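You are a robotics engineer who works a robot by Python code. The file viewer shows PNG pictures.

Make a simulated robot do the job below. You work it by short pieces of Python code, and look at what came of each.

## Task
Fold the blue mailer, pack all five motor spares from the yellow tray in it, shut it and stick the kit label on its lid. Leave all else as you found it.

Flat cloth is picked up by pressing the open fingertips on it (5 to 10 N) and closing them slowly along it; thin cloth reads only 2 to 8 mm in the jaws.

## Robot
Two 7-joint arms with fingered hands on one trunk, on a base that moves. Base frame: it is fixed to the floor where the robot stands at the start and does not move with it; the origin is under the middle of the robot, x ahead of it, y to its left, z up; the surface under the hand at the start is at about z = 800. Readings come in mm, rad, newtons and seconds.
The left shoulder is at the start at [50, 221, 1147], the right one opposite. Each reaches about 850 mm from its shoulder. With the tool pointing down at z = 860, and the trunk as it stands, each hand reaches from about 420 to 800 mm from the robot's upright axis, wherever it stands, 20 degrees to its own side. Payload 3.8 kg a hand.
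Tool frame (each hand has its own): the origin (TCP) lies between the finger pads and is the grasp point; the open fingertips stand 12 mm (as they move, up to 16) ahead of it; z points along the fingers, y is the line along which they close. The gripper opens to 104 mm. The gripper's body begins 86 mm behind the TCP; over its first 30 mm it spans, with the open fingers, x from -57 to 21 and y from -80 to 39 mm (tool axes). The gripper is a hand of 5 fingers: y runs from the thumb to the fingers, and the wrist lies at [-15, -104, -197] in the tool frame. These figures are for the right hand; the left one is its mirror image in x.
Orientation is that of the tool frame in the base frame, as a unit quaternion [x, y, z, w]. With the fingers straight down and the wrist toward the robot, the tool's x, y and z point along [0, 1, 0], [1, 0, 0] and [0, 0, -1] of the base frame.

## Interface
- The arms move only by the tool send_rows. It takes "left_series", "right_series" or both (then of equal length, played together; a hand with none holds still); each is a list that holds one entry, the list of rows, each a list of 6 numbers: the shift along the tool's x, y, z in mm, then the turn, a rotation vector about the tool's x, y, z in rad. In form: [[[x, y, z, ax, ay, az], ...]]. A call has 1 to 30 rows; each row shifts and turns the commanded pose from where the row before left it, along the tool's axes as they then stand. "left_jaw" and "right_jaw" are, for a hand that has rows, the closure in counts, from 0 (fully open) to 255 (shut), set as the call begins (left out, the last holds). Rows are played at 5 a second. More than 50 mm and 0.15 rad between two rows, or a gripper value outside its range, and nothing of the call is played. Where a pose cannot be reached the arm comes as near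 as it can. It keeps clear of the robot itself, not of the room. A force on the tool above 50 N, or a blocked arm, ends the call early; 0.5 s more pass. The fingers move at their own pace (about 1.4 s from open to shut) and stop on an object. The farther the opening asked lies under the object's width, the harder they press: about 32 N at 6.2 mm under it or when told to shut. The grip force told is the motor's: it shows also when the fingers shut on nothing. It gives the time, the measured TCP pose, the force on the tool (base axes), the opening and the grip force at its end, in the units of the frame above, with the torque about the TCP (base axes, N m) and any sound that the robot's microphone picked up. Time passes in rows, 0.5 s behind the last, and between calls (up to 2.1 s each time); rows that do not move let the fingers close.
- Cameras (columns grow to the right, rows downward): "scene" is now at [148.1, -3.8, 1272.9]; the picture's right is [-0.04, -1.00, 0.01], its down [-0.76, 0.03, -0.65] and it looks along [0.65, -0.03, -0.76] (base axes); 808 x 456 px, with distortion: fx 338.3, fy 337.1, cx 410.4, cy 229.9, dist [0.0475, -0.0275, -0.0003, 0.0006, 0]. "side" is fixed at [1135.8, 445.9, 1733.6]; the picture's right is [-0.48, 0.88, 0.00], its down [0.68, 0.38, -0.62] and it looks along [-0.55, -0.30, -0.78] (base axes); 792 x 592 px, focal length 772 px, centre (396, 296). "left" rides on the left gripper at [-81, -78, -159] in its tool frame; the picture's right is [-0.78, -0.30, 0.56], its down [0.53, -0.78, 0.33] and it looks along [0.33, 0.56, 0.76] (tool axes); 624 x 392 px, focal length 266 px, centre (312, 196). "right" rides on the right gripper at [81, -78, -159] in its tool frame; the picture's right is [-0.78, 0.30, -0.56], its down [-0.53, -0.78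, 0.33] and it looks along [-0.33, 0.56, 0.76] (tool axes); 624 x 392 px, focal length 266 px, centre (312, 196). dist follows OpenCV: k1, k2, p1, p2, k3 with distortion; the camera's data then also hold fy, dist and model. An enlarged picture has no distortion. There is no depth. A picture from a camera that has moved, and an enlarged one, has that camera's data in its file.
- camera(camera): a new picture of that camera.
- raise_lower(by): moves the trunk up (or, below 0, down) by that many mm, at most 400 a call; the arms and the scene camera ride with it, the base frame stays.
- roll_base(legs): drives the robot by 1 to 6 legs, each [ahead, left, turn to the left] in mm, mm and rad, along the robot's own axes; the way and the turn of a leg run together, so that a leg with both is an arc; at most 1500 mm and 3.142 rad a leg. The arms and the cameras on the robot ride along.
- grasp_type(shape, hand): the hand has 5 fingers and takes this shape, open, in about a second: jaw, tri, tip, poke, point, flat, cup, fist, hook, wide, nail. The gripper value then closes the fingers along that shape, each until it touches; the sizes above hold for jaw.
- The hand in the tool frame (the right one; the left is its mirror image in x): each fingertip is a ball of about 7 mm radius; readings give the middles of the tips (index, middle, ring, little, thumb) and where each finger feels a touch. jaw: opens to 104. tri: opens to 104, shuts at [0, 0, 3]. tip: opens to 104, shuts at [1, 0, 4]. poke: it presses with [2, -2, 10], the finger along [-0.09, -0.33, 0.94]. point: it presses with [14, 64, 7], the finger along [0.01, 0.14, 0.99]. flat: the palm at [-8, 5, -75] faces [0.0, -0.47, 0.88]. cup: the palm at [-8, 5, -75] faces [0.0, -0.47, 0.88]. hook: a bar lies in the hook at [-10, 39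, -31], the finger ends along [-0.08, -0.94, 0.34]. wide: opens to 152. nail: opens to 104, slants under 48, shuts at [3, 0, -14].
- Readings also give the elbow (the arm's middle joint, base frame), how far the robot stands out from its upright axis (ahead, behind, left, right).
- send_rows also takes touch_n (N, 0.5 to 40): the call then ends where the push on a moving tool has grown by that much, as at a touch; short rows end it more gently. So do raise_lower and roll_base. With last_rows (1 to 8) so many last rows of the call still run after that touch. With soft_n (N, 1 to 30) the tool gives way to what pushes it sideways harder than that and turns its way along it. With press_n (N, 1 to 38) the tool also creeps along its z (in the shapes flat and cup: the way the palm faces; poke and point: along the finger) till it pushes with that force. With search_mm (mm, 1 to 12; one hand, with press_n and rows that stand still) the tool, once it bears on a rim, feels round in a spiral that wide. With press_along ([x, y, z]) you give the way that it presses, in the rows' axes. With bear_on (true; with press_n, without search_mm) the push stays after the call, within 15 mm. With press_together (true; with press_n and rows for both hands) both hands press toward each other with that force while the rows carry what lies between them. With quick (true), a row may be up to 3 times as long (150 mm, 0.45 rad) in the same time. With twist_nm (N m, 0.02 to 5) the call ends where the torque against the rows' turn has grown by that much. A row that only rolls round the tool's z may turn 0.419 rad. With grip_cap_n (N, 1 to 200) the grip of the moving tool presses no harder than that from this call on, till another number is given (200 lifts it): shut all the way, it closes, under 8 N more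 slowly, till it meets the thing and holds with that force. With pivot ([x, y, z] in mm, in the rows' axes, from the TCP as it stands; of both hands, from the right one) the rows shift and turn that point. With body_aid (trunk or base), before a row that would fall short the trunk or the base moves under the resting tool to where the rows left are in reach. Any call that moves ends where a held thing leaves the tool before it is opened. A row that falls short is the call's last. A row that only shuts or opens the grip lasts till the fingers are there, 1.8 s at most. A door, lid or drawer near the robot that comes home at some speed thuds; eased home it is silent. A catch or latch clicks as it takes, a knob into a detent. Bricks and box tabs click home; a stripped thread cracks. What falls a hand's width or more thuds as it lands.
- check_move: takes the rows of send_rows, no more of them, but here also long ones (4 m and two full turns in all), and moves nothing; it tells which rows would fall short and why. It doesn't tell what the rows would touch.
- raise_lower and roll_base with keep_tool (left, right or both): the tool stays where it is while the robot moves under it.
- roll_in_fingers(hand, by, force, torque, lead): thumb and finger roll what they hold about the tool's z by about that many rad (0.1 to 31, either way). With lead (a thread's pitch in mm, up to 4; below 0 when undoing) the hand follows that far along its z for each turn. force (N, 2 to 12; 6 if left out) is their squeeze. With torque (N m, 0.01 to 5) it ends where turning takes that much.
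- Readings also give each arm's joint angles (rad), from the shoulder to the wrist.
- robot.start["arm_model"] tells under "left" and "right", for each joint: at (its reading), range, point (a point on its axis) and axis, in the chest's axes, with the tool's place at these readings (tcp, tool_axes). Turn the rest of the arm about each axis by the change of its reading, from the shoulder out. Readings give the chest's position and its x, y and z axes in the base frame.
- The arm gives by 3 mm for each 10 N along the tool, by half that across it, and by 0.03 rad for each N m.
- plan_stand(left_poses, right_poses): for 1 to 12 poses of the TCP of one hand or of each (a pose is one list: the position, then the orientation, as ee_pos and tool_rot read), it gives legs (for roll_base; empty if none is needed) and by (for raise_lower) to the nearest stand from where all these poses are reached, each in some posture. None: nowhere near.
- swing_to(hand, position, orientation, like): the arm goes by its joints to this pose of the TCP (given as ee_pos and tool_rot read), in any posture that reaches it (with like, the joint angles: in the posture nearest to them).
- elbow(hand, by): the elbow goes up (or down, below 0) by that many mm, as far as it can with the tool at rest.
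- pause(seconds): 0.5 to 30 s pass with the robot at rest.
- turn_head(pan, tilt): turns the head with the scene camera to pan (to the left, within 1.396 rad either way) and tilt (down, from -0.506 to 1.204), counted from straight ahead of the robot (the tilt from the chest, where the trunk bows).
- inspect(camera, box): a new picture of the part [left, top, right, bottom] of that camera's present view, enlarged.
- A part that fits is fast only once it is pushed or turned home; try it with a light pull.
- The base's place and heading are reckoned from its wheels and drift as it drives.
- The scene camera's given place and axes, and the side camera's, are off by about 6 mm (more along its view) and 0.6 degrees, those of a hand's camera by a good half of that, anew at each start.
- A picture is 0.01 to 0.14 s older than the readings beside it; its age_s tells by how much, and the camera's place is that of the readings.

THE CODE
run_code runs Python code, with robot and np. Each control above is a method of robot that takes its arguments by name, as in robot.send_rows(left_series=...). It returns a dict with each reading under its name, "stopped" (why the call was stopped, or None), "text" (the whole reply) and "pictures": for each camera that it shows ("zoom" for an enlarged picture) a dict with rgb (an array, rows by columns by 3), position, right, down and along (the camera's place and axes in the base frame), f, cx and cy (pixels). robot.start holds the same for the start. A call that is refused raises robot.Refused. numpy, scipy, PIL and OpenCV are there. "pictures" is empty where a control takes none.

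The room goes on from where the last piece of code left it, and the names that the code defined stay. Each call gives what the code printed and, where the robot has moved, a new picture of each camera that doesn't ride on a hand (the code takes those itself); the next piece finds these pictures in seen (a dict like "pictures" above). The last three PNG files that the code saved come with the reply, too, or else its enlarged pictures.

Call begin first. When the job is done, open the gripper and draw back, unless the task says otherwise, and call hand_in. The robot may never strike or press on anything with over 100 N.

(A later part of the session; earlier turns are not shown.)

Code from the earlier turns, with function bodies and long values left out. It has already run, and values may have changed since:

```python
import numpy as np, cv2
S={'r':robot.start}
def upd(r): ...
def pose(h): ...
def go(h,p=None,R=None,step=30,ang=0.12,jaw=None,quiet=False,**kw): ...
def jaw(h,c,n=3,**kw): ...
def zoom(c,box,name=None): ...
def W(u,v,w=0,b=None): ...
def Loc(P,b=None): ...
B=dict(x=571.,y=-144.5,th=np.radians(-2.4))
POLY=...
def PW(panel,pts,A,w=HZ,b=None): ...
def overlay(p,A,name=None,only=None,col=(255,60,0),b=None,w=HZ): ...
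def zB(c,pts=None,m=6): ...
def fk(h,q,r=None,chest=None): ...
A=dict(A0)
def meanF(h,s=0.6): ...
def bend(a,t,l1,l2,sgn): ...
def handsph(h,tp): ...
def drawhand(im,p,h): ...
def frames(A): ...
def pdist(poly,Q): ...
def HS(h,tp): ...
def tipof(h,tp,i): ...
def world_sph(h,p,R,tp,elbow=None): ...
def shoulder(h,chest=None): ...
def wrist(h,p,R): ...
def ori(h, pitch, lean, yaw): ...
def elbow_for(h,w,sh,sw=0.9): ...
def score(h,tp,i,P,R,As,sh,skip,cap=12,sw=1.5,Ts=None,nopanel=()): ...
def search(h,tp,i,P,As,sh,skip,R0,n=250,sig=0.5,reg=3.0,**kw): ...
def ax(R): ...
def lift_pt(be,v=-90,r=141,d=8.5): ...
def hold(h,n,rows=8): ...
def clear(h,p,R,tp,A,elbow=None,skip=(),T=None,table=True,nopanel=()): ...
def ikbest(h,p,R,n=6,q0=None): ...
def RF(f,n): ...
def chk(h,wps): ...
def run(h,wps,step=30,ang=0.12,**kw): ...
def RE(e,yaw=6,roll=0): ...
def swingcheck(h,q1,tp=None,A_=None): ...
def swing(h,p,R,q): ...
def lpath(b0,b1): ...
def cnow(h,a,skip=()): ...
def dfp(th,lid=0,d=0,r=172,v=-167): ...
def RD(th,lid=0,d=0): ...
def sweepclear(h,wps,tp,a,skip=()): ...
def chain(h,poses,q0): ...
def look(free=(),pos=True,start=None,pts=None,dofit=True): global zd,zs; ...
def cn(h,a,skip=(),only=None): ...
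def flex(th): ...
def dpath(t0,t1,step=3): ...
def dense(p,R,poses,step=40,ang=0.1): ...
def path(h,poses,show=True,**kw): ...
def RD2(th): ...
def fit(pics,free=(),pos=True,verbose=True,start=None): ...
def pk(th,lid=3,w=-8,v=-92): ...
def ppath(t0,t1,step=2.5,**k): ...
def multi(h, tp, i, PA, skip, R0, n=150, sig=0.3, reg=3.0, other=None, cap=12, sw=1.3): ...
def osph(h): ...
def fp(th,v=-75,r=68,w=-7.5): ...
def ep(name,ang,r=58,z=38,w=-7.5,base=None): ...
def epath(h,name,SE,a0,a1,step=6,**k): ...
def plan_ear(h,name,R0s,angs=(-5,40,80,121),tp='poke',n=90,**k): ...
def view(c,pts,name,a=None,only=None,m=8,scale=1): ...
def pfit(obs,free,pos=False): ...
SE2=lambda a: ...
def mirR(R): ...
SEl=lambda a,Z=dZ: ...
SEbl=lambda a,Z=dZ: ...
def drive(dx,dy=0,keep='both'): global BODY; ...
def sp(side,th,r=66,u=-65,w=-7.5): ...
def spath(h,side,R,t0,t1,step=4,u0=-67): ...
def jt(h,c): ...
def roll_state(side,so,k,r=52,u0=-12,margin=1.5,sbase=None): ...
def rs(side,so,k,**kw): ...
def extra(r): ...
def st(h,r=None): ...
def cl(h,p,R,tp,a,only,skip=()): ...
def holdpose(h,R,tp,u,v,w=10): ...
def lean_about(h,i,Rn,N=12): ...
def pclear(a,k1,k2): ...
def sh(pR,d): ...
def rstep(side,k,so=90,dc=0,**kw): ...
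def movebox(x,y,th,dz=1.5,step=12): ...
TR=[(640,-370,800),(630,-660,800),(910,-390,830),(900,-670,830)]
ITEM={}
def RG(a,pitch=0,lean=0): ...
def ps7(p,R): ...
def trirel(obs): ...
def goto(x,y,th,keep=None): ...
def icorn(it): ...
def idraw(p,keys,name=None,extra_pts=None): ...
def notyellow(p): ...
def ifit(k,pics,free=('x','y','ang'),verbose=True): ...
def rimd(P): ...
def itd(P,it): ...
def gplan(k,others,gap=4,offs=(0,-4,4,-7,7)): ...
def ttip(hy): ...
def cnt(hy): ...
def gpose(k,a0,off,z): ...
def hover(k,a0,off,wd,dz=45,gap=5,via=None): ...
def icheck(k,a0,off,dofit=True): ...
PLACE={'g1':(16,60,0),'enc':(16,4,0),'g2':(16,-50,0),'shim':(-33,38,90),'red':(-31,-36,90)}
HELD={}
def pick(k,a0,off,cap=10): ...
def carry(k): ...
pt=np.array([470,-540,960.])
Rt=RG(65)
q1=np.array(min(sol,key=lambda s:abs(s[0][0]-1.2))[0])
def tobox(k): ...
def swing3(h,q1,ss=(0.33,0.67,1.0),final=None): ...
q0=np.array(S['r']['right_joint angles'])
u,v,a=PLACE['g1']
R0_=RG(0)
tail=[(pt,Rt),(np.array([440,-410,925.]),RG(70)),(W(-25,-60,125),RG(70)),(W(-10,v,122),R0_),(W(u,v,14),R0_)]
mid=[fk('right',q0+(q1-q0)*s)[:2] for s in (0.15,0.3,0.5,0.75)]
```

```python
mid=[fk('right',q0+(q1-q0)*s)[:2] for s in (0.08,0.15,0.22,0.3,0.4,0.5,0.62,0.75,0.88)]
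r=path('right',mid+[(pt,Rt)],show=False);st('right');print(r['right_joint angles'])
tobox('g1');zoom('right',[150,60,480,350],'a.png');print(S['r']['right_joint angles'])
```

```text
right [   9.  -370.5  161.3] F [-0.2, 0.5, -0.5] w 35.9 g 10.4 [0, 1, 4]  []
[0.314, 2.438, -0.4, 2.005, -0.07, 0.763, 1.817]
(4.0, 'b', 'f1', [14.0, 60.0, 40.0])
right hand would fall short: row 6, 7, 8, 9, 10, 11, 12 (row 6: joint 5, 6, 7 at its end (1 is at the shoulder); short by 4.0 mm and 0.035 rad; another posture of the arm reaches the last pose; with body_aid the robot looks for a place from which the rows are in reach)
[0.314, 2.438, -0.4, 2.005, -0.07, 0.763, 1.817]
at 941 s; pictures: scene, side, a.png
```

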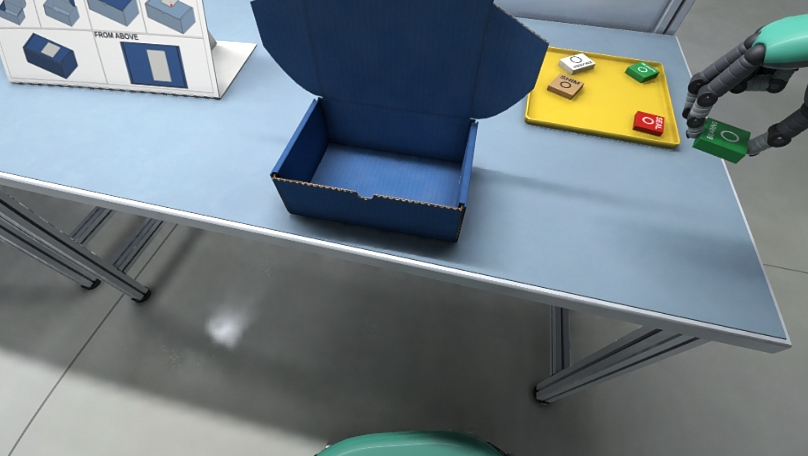

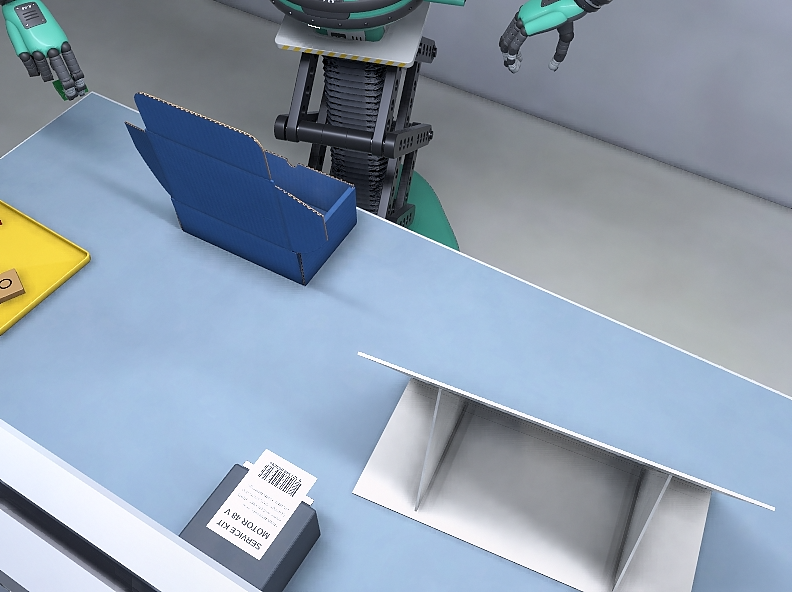

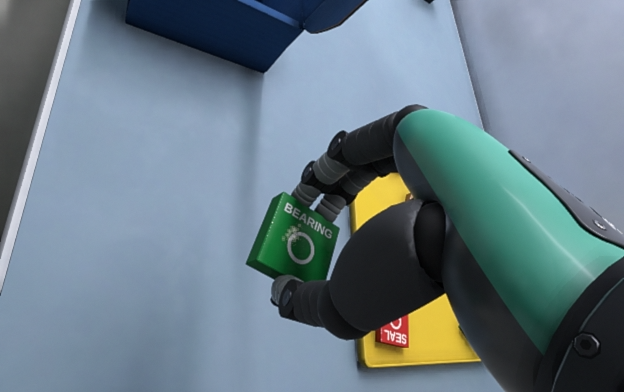

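```python
PLACE={'g1':(22,45,90),'enc':(22,-48,90),'g2':(15,-1,0),'shim':(-34,38,90),'red':(-33,-36,90)}
bx,by,h=S['r']['robot x, y, heading'];goto(bx,by,0.0);print(pose('right')[0])
r=go('right',[400,-600,940],RG(80),quiet=True)
goto(-40,-180,0.0);r=upd(robot.turn_head(pan=0,tilt=0.75));print(pose('right')[0],S['r']['right_joint angles'])
look([],True)
def tobox(k,via=True):
    u,v,a=PLACE[k];R=RG(a+np.degrees(B['th']))
    wps=([(np.array([425,-410,925.]),RG(85))] if via else [])+[(W(-25,-60,125),RG(85)),(W(min(u,0)-10,v,122),R),(W(min(u,12),v,100),R),(W(u-1,v,40),R)]
    print(sweepclear('right',wps,S['r']['right_fingertips'],A))
    if chk('right',wps+[(W(u,v,14),R)]):
        r=path('right',wps,show=False);st('right');return True
tobox('g1');zoom('right',[150,60,480,350],'c.png');print(S['r']['right_joint angles'])
```

```text
base [-41.4, -315.2, 0.008] None
[ 396.3 -660.4  960.5]
base [-44.0, -177.1, 0.01] None
[ 400.2 -467.8  939.3] [0.058, 2.285, -0.072, 1.913, -0.215, 0.976, 1.614]
B=(461.6,-168.6,-0.23 deg) {'f': 87.0, 'b': 87.5, 'efl': 90.0, 'efr': 90.0, 'ebl': 90.0, 'ebr': 90.0, 'sl': 90.0, 'sr': 90.0, 'tl': 90.0, 'tr': 90.0, 'il': 90.0, 'ir': 90.0, 'lid': -3.1, 'dr': 15.6} cost 1226
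(7.1, 'lid', 'f3', [21.0, 45.0, 40.0])
right hand would fall short: row 6, 7, 8, 9 (row 6: joint 1, 2 at its end (1 is at the shoulder); short by 25.0 mm and 0.017 rad; another posture of the arm reaches the last pose; with body_aid the robot looks for a place from which the rows are in reach)
[0.058, 2.285, -0.072, 1.913, -0.215, 0.976, 1.614]
at 947 s; pictures: scene, side, a.png, b.png, c.png
```

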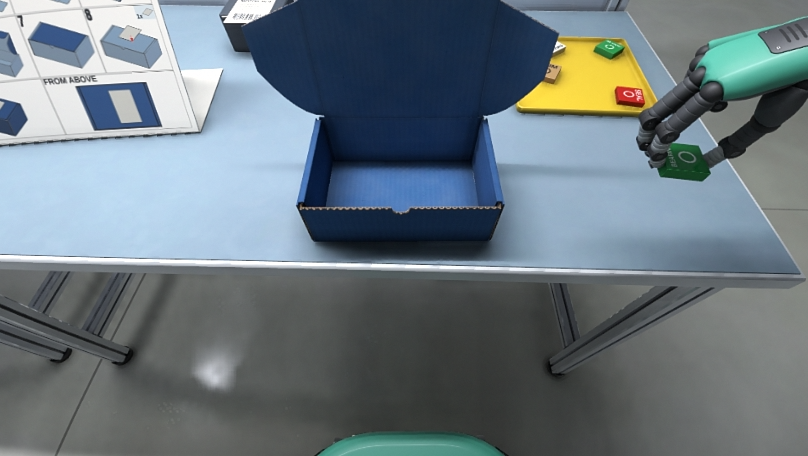

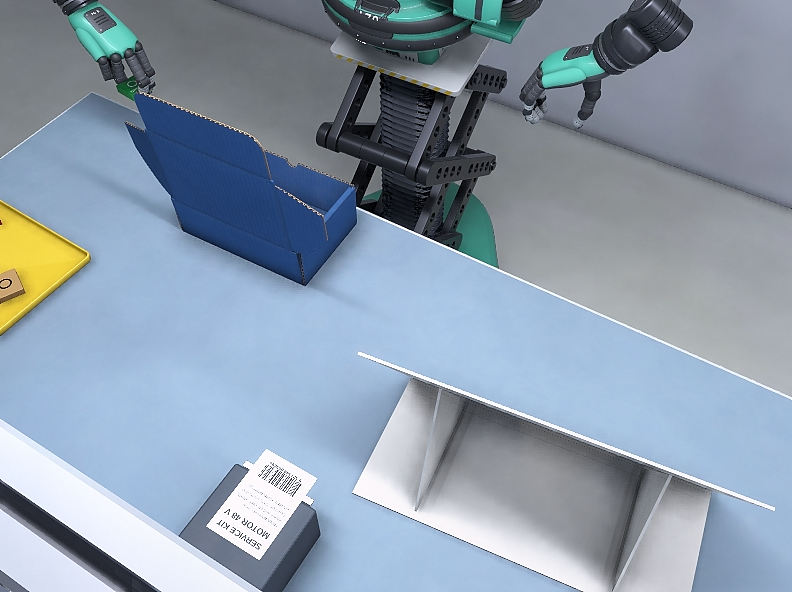

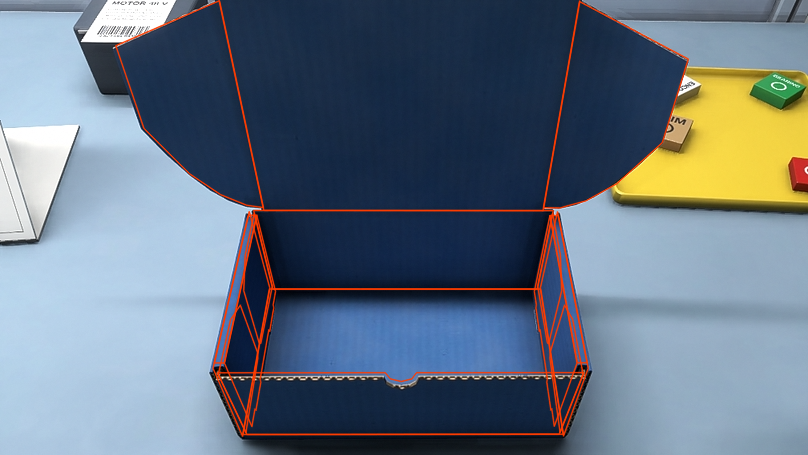

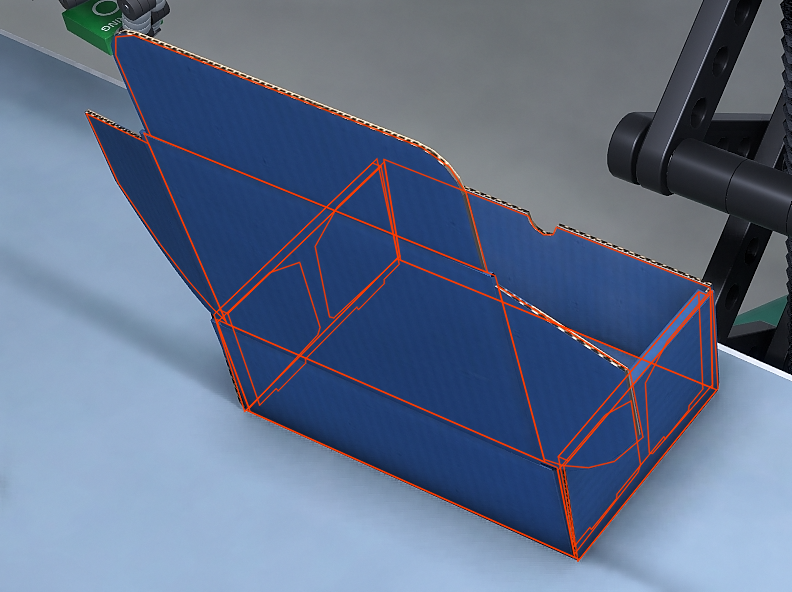

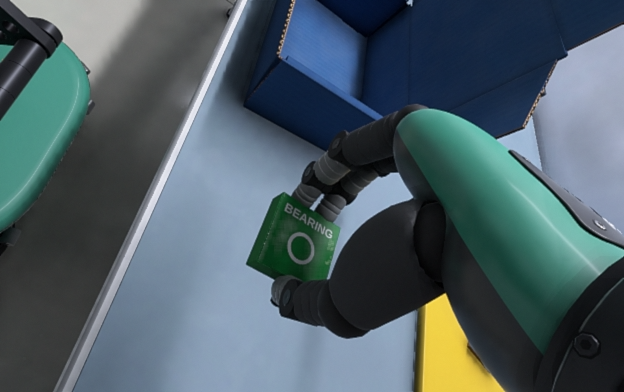

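```python
print(S['r']['right_elbow'])
p,R=pose('right')
for s in ikbest('right',p,R,10): print(s)
r=upd(robot.elbow(hand='right',by=-170));extra(r);print(r['right_joint angles'],r['right_elbow']);st('right')
tobox('g1');print(S['r']['right_joint angles'])
```

```text
[94.3, -623.8, 1262.3]
([0.06, 2.02, 0.09, 1.92, -0.55, 1.06, 1.88], np.float64(0.54), [85.0, -663.0, 1200.0])
([1.54, 1.46, -1.13, 1.92, -1.01, 1.36, 2.2], np.float64(0.6), [94.0, -689.0, 1075.0])
([1.48, 1.46, -1.06, 1.92, -1.02, 1.37, 2.2], np.float64(0.6), [94.0, -689.0, 1073.0])
([1.34, 1.45, -0.91, 1.92, -1.04, 1.39, 2.21], np.float64(0.6), [95.0, -688.0, 1067.0])
([0.04, 1.98, 0.13, 1.92, -0.6, 1.08, 1.91], np.float64(0.59), [85.0, -668.0, 1189.0])
([-0.28, 1.73, 0.6, 1.92, 2.28, -1.24, -1.04], np.float64(0.59), [87.0, -687.0, 1121.0])
([-0.17, 1.76, 0.47, 1.92, 2.31, -1.22, -1.06], np.float64(0.55), [86.0, -685.0, 1131.0])
([1.47, 1.46, -1.06, 1.92, -1.02, 1.37, 2.2], np.float64(0.6), [94.0, -689.0, 1073.0])
([1.08, 1.41, -0.63, 1.92, 2.06, -1.42, -0.91], np.float64(0.58), [98.0, -687.0, 1054.0])
[-0.548, 1.688, 0.934, 1.918, -0.915, 1.299, 2.147] [92.5, -687.9, 1099.0]
right [ -59.4 -298.9  145. ] F [0.9, 0.6, 3.2] w 35.5 g 10.2 [0, 1, 4]  []
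(7.1, 'lid', 'f3', [21.0, 45.0, 40.0])
right hand would fall short: row 6, 7, 8, 9 (row 6: joint 1, 2 at its end (1 is at the shoulder); short by 23.0 mm and 0.017 rad; another posture of the arm reaches the last pose; with body_aid the robot looks for a place from which the rows are in reach)
[-0.548, 1.688, 0.934, 1.918, -0.915, 1.299, 2.147]
at 950 s; pictures: scene, side
```

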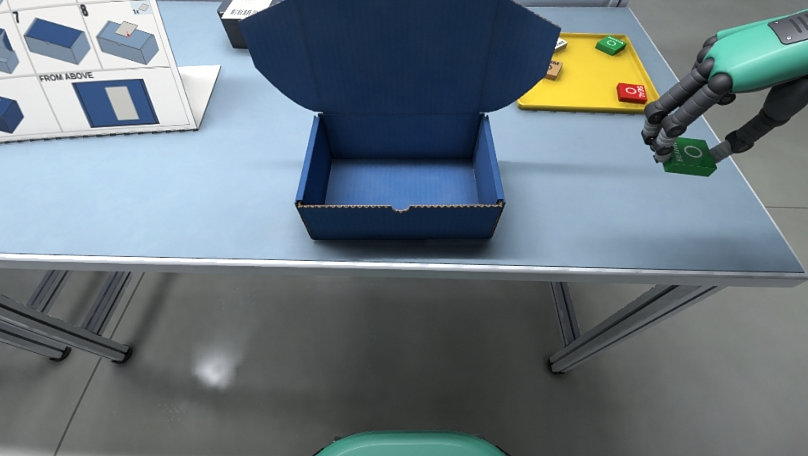

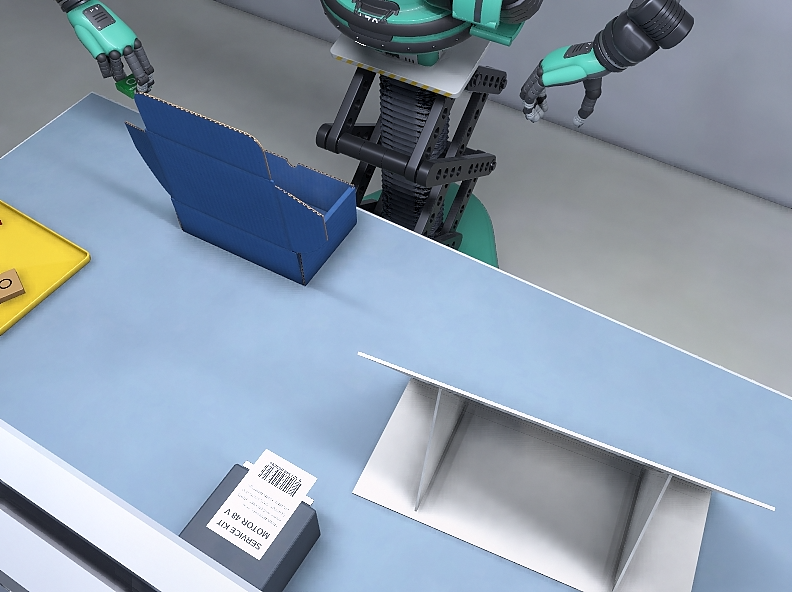

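```python
q1=np.array([1.54,1.46,-1.13,1.92,-1.01,1.36,2.2])
sw=swingcheck('right',q1);print(sw[3],sw[5],sw[7])
if min(x[1][0] for x in sw)>40:
    r=swing('right',p,R,q1)
    if r: tobox('g1');zoom('right',[150,60,480,350],'c.png');print(S['r']['right_joint angles'])
```

```text
([394.0, -496.0, 942.0], (130.2, 'table', 't0')) ([393.0, -497.0, 937.0], (124.8, 'table', 't4')) ([395.0, -486.0, 933.0], (120.4, 'table', 't4'))
t=953.9 stop=None
 right p=[400.8, -468.5, 940.8] q=[0.089, 0.996, 0.002, 0.004] F=[-0.3, 0.5, -0.3] w=35.3 g=10.7
[-1.183, 1.655, 1.662, 1.927, -0.965, 1.379, 2.206]
(7.1, 'lid', 'f3', [21.0, 45.0, 40.0])
right hand would fall short: row 6, 7, 8, 9 (row 6: joint 2 at its end (1 is at the shoulder); short by 22.0 mm and 0.017 rad; another posture of the arm reaches the last pose; with body_aid the robot looks for a place from which the rows are in reach)
[-1.183, 1.655, 1.662, 1.927, -0.965, 1.379, 2.206]
at 954 s; pictures: scene, side, c.png
```

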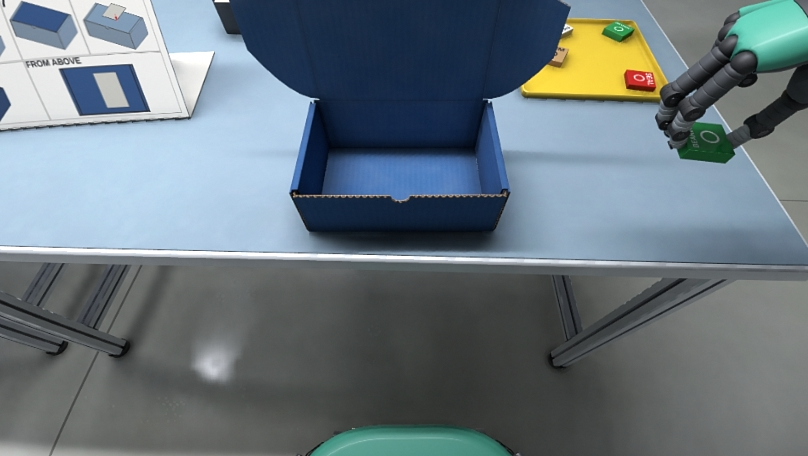

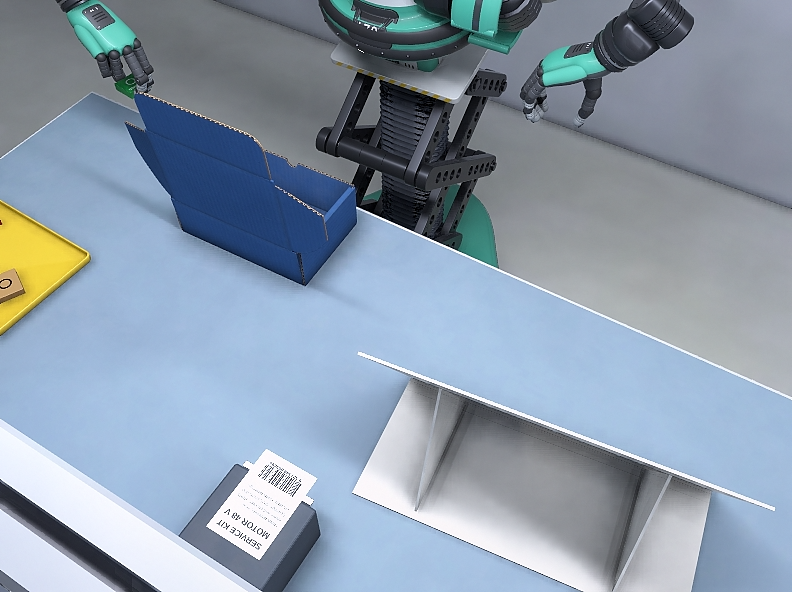

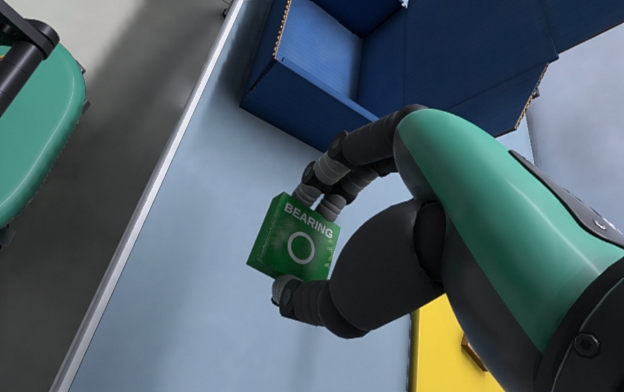

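```python
print(r['text'][:700]);print(S['r']['chest position'],S['r']['chest axes'],S['r']['trunk travel left (down, up)'])
for P in [np.array([400,-400,960.]),W(-45,-60,150)]:
    sol=[s for s in ikbest('right',P,RG(85),10) if s[0][0]>0.8];print(P,[s[0] for s in sol[:5]])
    q1=np.array([s[0] for s in sol if s[0][5]>0][0])
    for x in swingcheck('right',q1)[::2]: print('  ',x)
```

```text
clock: 953.9
left_ee_pos: [200.3, 207.1, 999.7]
left_tool_rot: [1.0, 0.001, -0.004, -0.002]
left_wrist_force: [-1.2, -0.5, 0.1]
left_torque: [-0.03, -0.07, 0.02]
left_width: 40.2
left_grasp_force: 0.1
left_shape: jaw
left_fingertips: [[-5.9, 28.1, 3.9], [11.1, 28.4, 4.1], [27.2, 28.8, 0.3], [42.1, 30.6, -13.2], [-0.1, -28.9, 2.9]]
left_joint angles: [1.031, 2.478, -0.785, 2.131, -0.321, 1.553, 1.374]
left_elbow: [-100.1, 237.4, 1225.5]
right_ee_pos: [400.8, -468.5, 940.8]
right_tool_rot: [0.089, 0.996, 0.002, 0.004]
right_wrist_force: [-0.3, 0.5, -0.3]
right_torque: [0.02, -0.06, 0.0]
right_width: 35.3
right_grasp_force: 10.7
right_shape: tri
right_fingertips: [[8.7, 25.1, 4.2], [-9.4, 25.5,
[-0.3, -179.8, 1067.6] [[0.9685, 0.006, -0.249], [-0.0062, 1.0, -0.0001], [0.249, 0.0017, 0.9685]] [-143.0, 313.0]
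[ 400. -400.  960.] [[1.5, 1.28, -0.92, 1.97, 2.08, -1.46, -0.75], [1.54, 1.29, -0.96, 1.97, 2.09, -1.45, -0.76], [1.46, 1.27, -0.87, 1.97, 2.07, -1.47, -0.75], [1.8, 1.32, -1.25, 1.97, -1.0, 1.39, 2.35], [1.56, 1.29, -0.98, 1.97, 2.09, -1.44, -0.76]]
   ([400.0, -468.0, 942.0], (122.0, 'dr', 'f1'))
   ([394.0, -492.0, 946.0], (134.0, 'table', 't0'))
   ([391.0, -492.0, 944.0], (131.2, 'table', 't4'))
   ([394.0, -466.0, 944.0], (125.3, 'dr', 'f1'))
   ([399.0, -426.0, 950.0], (107.6, 'dr', 'f1'))
   ([400.0, -399.0, 960.0], (93.0, 'dr', 'f3'))
[ 416.36036064 -228.41952048  950.        ] [[1.57, 0.79, -1.01, 1.95, 1.76, -1.38, -0.35], [2.32, 0.86, -1.88, 1.95, -0.92, 0.96, 2.59], [1.75, 0.85, -1.23, 1.95, 1.87, -1.25, -0.38], [1.55, 0.79, -1.0, 1.95, 1.76, -1.39, -0.35], [1.65, 0.82, -1.11, 1.95, 1.82, -1.32, -0.37]]
   ([400.0, -468.0, 942.0], (122.0, 'dr', 'f1'))
   ([401.0, -498.0, 939.0], (124.2, 'table', 't4'))
   ([417.0, -452.0, 934.0], (102.2, 'dr', 'f1'))
   ([430.0, -339.0, 953.0], (52.6, 'dr', 'f3'))
   ([412.0, -234.0, 968.0], (66.3, 'ir', 't4'))
   ([415.0, -229.0, 949.0], (58.1, 'tr', 't4'))
at 954 s; pictures: none, as the robot has not moved
```

```python
print(S['r']['right_touch'])
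goto(-44,-45,0.01);r=upd(robot.turn_head(pan=-0.25,tilt=0.7));print(pose('right')[0])
look([],True)
tobox('g1',via=False);zoom('right',[150,60,480,350],'c.png');print(S['r']['right_joint angles'])
```

```text
[[9.2, 19.8, 3.8], [-8.9, 20.7, 4.1], None, None, [-0.1, -20.7, 2.7]]
base [-42.1, -44.7, 0.005] None
[ 401.9 -338.8  939.2]
B=(462.0,-168.6,-0.46 deg) {'f': 87.0, 'b': 87.5, 'efl': 90.0, 'efr': 90.0, 'ebl': 90.0, 'ebr': 90.0, 'sl': 90.0, 'sr': 90.0, 'tl': 90.0, 'tr': 90.0, 'il': 90.0, 'ir': 90.0, 'lid': -3.1, 'dr': 15.6} cost 1207
(7.1, 'lid', 'f3', [21.0, 45.0, 40.0])
every row is in reach
right [19.5 43.3 38.1] F [0.2, 0.0, -0.2] w 35.8 g 9.9 [0, 1, 4]  []
[-1.002, 2.403, 1.08, 1.67, -0.798, 0.859, 2.15]
at 959 s; pictures: scene, side, a.png, b.png, c.png
```

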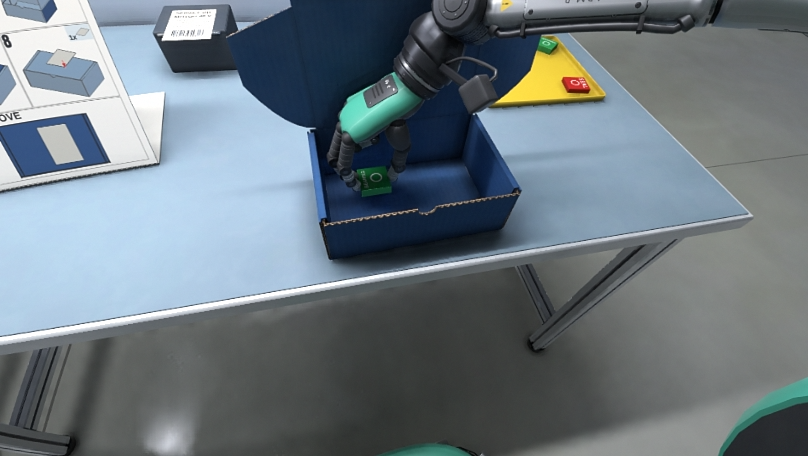

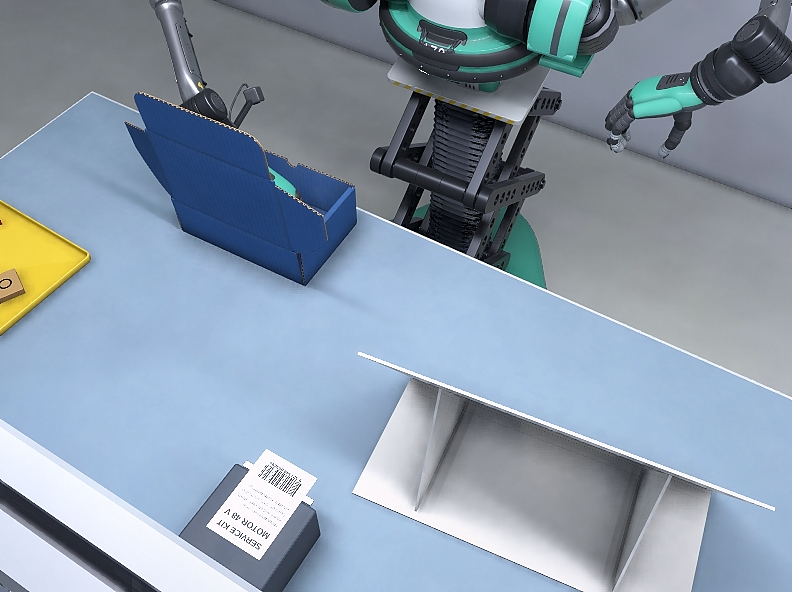

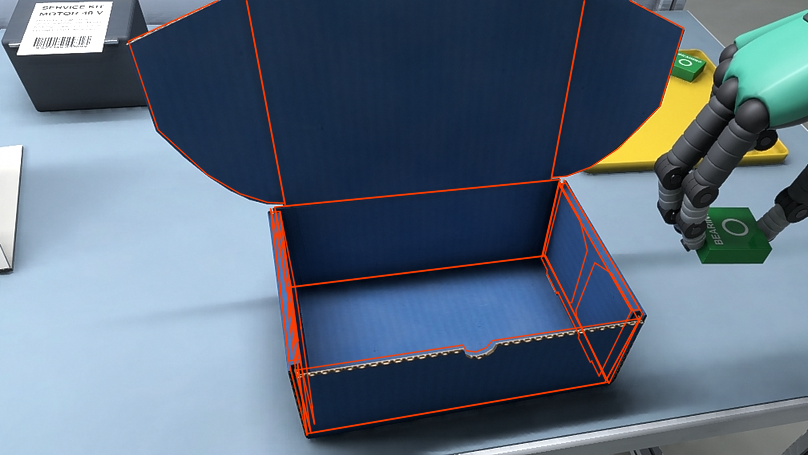

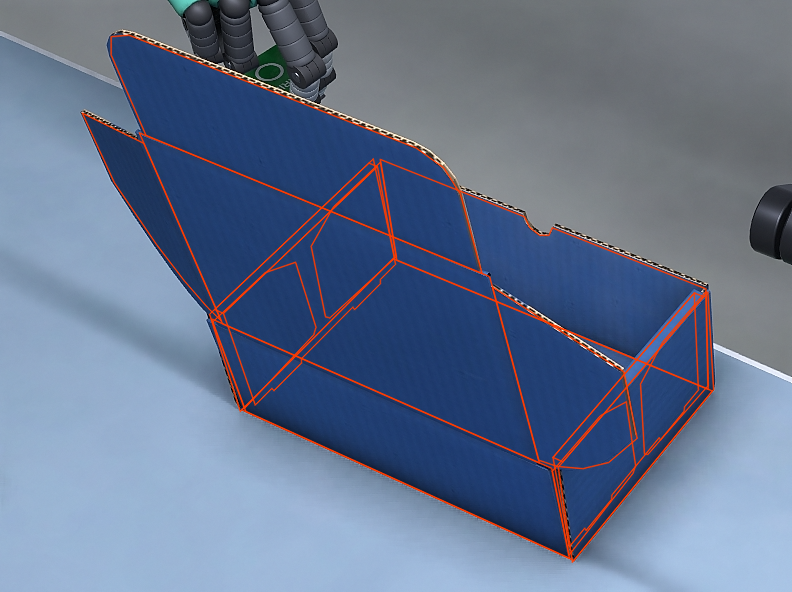

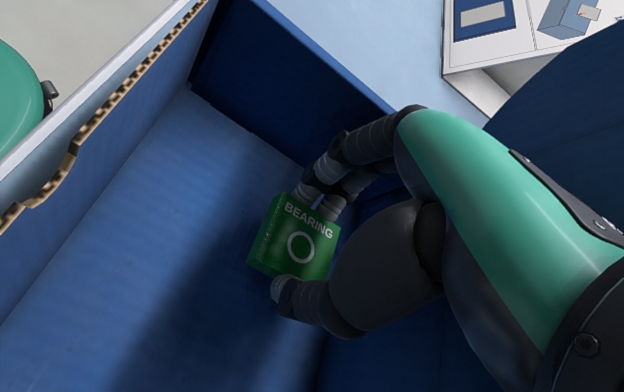

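```python
def place(k,wd,gap=5):
    u,v,a=PLACE[k];R=RG(a+np.degrees(B['th']))
    r=go('right',W(u,v,3+HELD[k]+6),R,step=12,quiet=True)
    r=go('right',W(u,v,3+HELD[k]-4),R,step=3,quiet=True,touch_n=2.5);st('right')
    r=jaw('right',cnt(wd/2+7+gap),4);st('right')
    p,R=pose('right');L=Loc(p)
    r=path('right',[(p+[0,0,10],R),(p+[0,0,22],R),(W(min(L[0],12),L[1],100),R),(W(min(L[0],0)-20,L[1],130),R)],show=False);st('right')
    zoom('right',[150,60,480,350],'c.png')
place('g1',42)
r=path('right',[(W(-70,-150,140),RG(90))],show=False)
goto(-260,-180,0.0)
r=upd(robot.raise_lower(by=60));r=upd(robot.turn_head(pan=0,tilt=0.6));print(pose('right')[0],r['chest position'],r['right_joint angles'])
```

```text
right [21.2 46.9 16.7] F [-0.1, 0.8, 1.7] w 36.0 g 9.7 [0, 1, 4] stopped in row 4 (right hand): the force on the tool changed by as much as was asked; the commanded pose now lies on the row's line, as far along as the tool got []
right [21.4 46.9 16.3] F [0.1, -0.4, 0.0] w 50.4 g 0.1 []  []
right [-21.4  46.8 128.6] F [0.5, -0.1, 0.5] w 50.4 g 0.1 []  []
base [-267.7, -185.4, 0.008] None
[ 171.6 -449.6 1000.6] [-251.4, -183.5, 1147.8] [-0.276, 2.1, 0.305, 1.822, -0.468, 1.129, 1.723]
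at 972 s; pictures: scene, side, c.png
```

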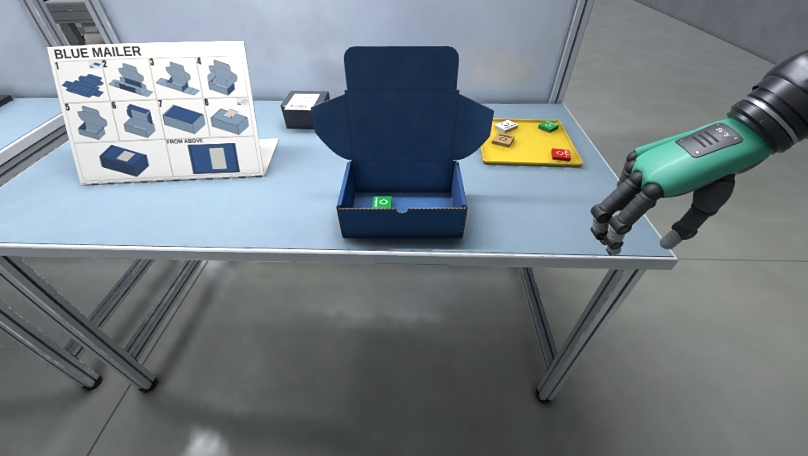

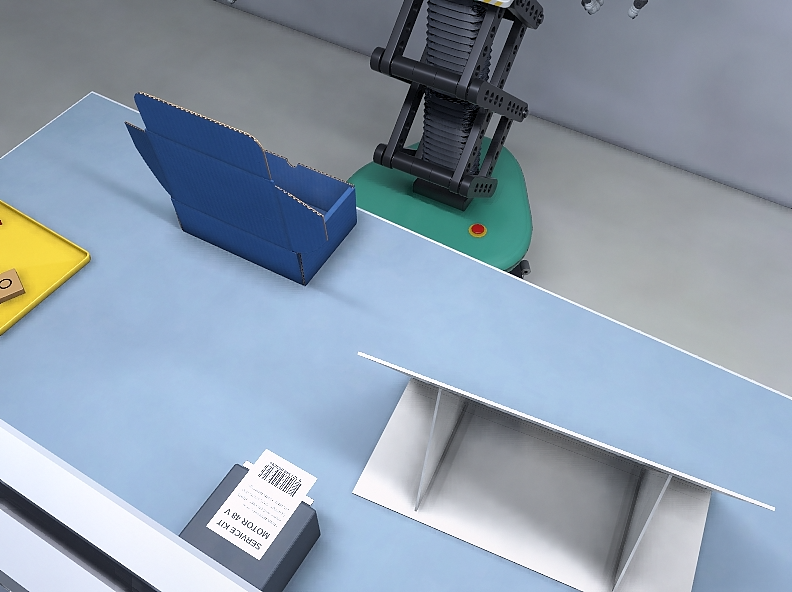

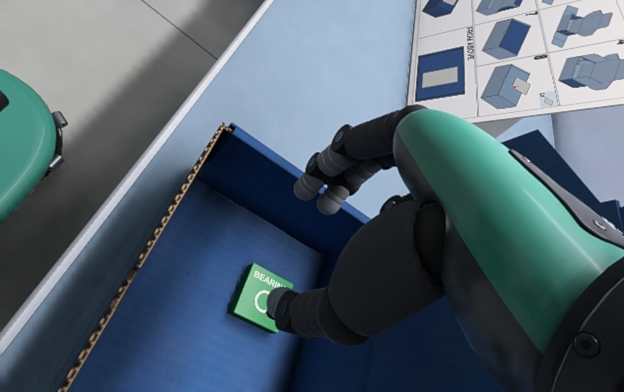

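```python
P=np.array([240,-385,980.]);R=RG(25)
sol=[s for s in ikbest('right',P,R,12) if s[0][0]>0.5 and s[0][5]<0];print([s[0] for s in sol[:6]])
q1=np.array(max(sol,key=lambda s:s[1])[0])
for x in swingcheck('right',q1)[::2]: print('  ',x)
r=swing('right',P,R,q1)
```

```text
[[1.22, 1.16, -0.9, 2.08, 1.24, -1.25, 0.42], [1.32, 1.19, -1.02, 2.08, 1.26, -1.21, 0.44], [1.77, 1.24, -1.53, 2.08, 1.35, -1.06, 0.48], [1.0, 1.07, -0.65, 2.08, 1.17, -1.36, 0.38], [1.44, 1.21, -1.15, 2.08, 1.29, -1.16, 0.45]]
   ([170.0, -449.0, 1001.0], (245.2, 'table', 't1'))
   ([259.0, -448.0, 1075.0], (258.1, 'sr', 't0'))
   ([322.0, -504.0, 1127.0], (269.4, 'dr', 't0'))
   ([347.0, -536.0, 1099.0], (257.4, 'dr', 't0'))
   ([326.0, -481.0, 1029.0], (206.2, 'table', 't4'))
   ([241.0, -385.0, 982.0], (154.1, 'sr', 'f1'))
t=975.0 stop=None
 right p=[241.7, -383.8, 979.8] q=[0.537, 0.844, 0.0, 0.0] F=[1.0, -0.1, 0.0] w=50.5 g=0.0
[1.18, 1.15, -0.862, 2.086, 1.225, -1.262, 0.422]
at 975 s; pictures: scene, side
```

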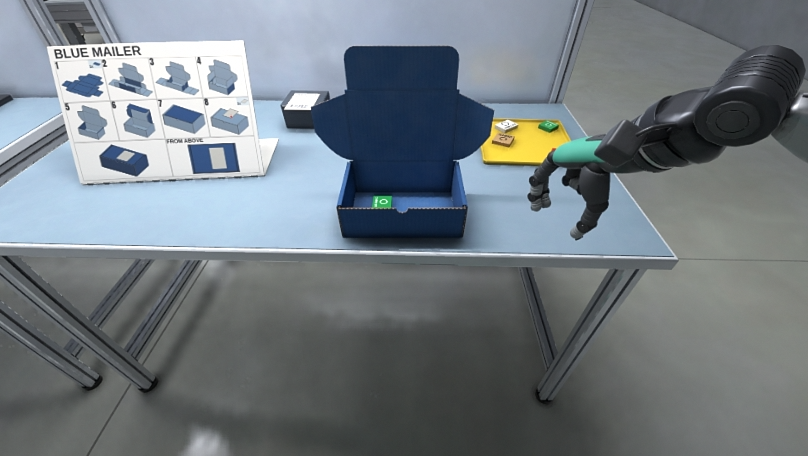

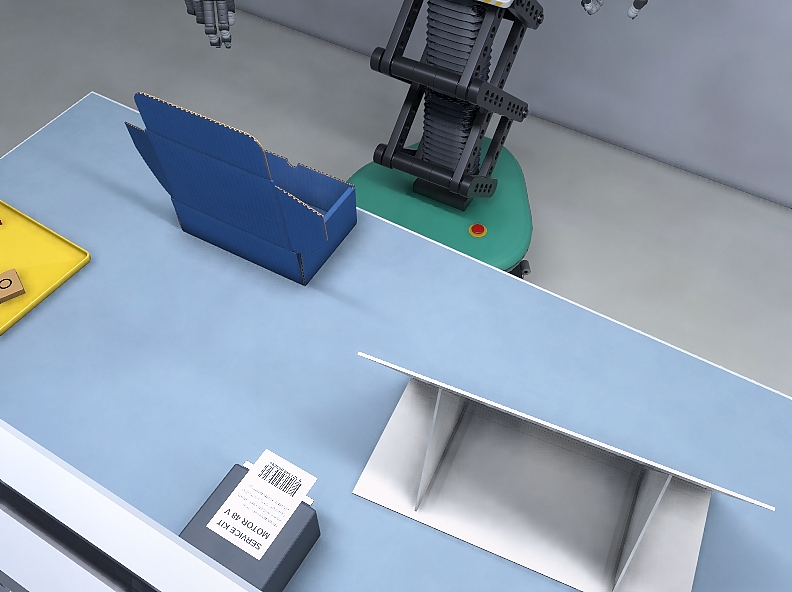

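```python
def legs(pts):
    bx,by,h=S['r']['robot x, y, heading'];L=[];c,s=np.cos(h),np.sin(h)
    for x,y in pts:
        d=np.array([x-bx,y-by]);L.append([float(c*d[0]+s*d[1]),float(-s*d[0]+c*d[1]),0.0]);bx,by=x,y
    r=upd(robot.roll_base(legs=L));extra(r);print('base',r['robot x, y, heading'],r['stopped']);return r
r=go('right',[275,-365,1000],RG(40),quiet=True)
r=upd(robot.raise_lower(by=-60))
legs([(-268,-320),(120,-320)]);legs([(152,-320)])
def remeasure(keys):
    r=upd(robot.turn_head(pan=-0.25,tilt=0.7))
    z=zB('scene',[np.array(t,float) for t in TR],4);return z
print(S['r']['right_joint angles'],shoulder('right'))
ITEM_IN={'g1':ITEM.pop('g1')}
print([tuple(float(x) for x in g) for g in gplan('enc',ITEM)[:6]])
hover('enc',36,5,42);print(S['r']['right_joint angles'])
```

```text
base [116.8, -322.9, 0.007] None
base [157.6, -317.5, 0.011] None
[1.119, 0.904, -0.55, 1.955, 1.276, -1.473, 0.07] [ 231.6492  -540.21384 1074.9886 ]
[(11.5, 126.0, 7.0, 57.0, 695.0), (11.1, 126.0, 4.0, 57.0, 697.0), (8.1, 126.0, 0.0, 57.0, 700.0), (8.0, 36.0, 7.0, 42.0, 548.0), (7.3, -54.0, -7.0, 57.0, 564.0), (6.1, 36.0, 4.0, 42.0, 550.0)]
every row is in reach
enc {'x': 856.5, 'y': -475.1, 'ang': -54.6, 'd': 57.0, 'w': 42.0, 'h': 10.5} cost 0.062
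shift 1.1 3.2
tip room [np.float64(17.2), np.float64(4.8), np.float64(33.3)] to item [np.float64(3.4), np.float64(4.2), np.float64(4.8)]
[1.311, 0.483, -0.733, 1.196, 1.058, -1.267, -0.208]
at 985 s; pictures: scene, side, a.png
```

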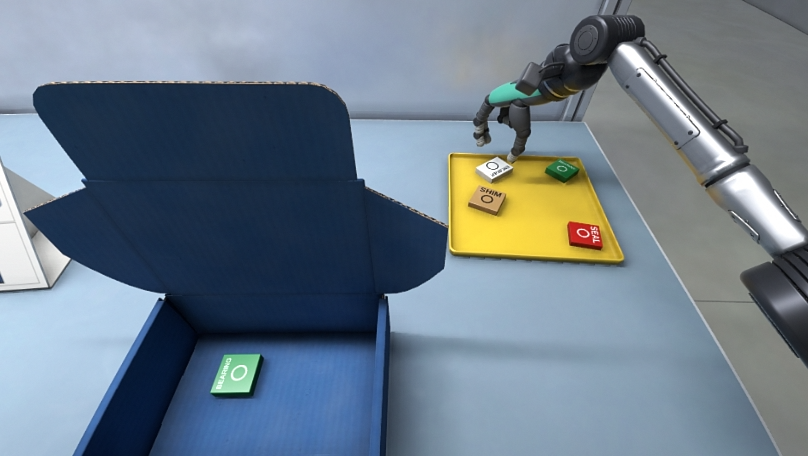

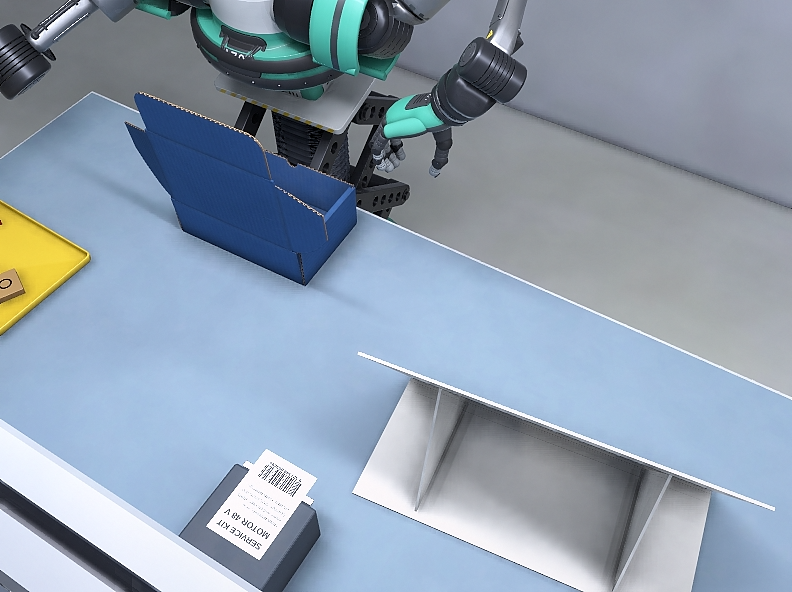

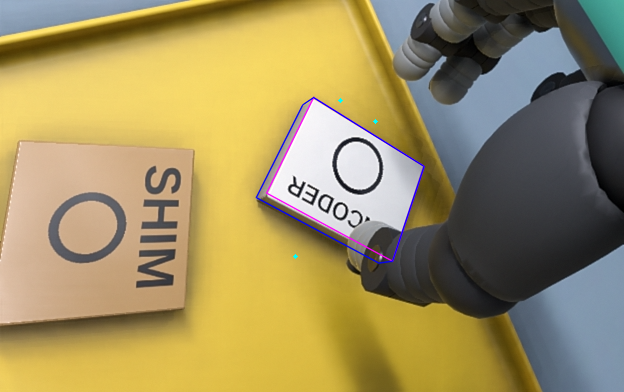

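```python
ok=pick('enc',36,5)
print(pose('left')[0])
```

```text
xy err [ 0.5 -0.9]
down at [-0.2  0.9  0.6] stopped in row 6 (right hand): the force on the tool changed by as much as was asked; the commanded pose now lies on the row's line, as far along as the tool got [0.6, 0.3, 0.8] [[13.1, 34.0, 12.1], [-12.6, 30.5, 12.6], None, None, None]
grip 37.6 10.9 [0.7, 0.3, 0.4] [[8.9, 20.0, 3.7], [-7.3, 20.2, 3.7], None, None, [-0.3, -22.1, 2.7]]
lifted 37.6 9.4 None
[398.5  69.5 999.8]
at 992 s; pictures: scene, side, a.png
```

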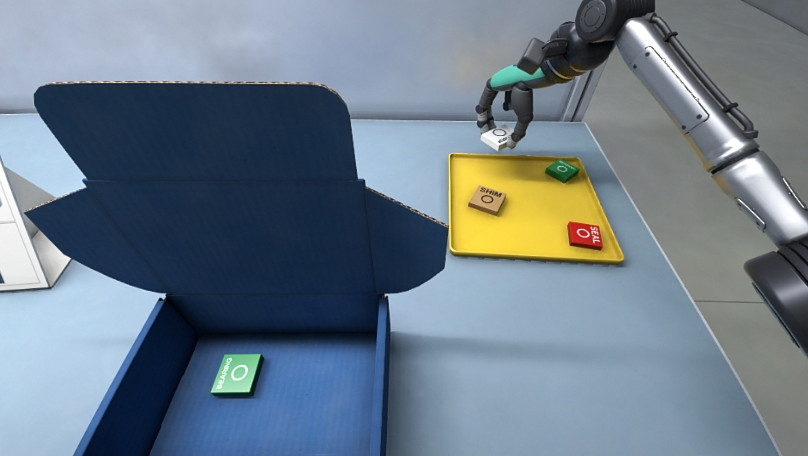

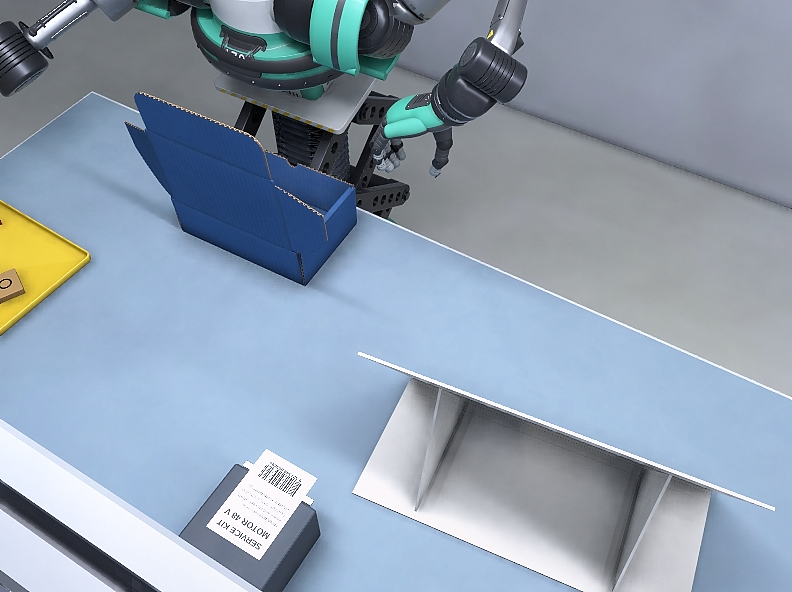

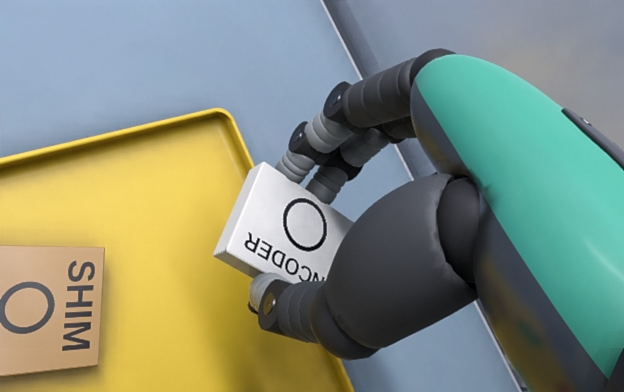

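```python
def carry(k):
    r=path('right',[(np.array([690,-500,925.]),RG(45))],show=False)
    legs([(-100,-320),(-100,-220)]);r=upd(robot.turn_head(pan=0,tilt=0.65));print(S['r']['right_joint angles'],S['r']['right_width'])
    z=zB('scene',np.vstack([PW(n,POLY[n],A) for n in POLY]),8);fit([z],[],True,verbose=False);overlay(z,A,'b.png');print({k:round(float(v),3) for k,v in B.items()})
    u,v,a=PLACE[k];R=RG(a+np.degrees(B['th']));Rv=RG(min(max(a,45),70))
    wps=[(W(-25,-90,125),Rv),(W(min(u,0)-10,v,122),R),(W(min(u,10),v,100),R),(W(u-1,v,40),R)]
    print(sweepclear('right',wps,S['r']['right_fingertips'],A))
    if chk('right',wps+[(W(u,v,14),R)]):
        r=path('right',wps,show=False);st('right');zoom('right',[150,60,480,350],'c.png');print(S['r']['right_joint angles']);return True
ok=carry('enc')
```

```text
base [-97.2, -219.9, 0.005] None
[1.052, 0.894, -0.511, 1.955, 1.297, -1.456, -0.035] 37.2
{'x': 462.0, 'y': -168.6, 'th': -0.003}
(5.4, 'dr', 'wrist', [21.0, -48.0, 40.0])
every row is in reach
right [ 20.1 -48.5  39. ] F [-0.4, 0.8, -0.3] w 37.2 g 9.9 [0, 1, 4]  []
[1.267, 0.3, -0.819, 1.297, 1.372, -1.475, -0.819]
at 1000 s; pictures: scene, side, b.png, c.png
```

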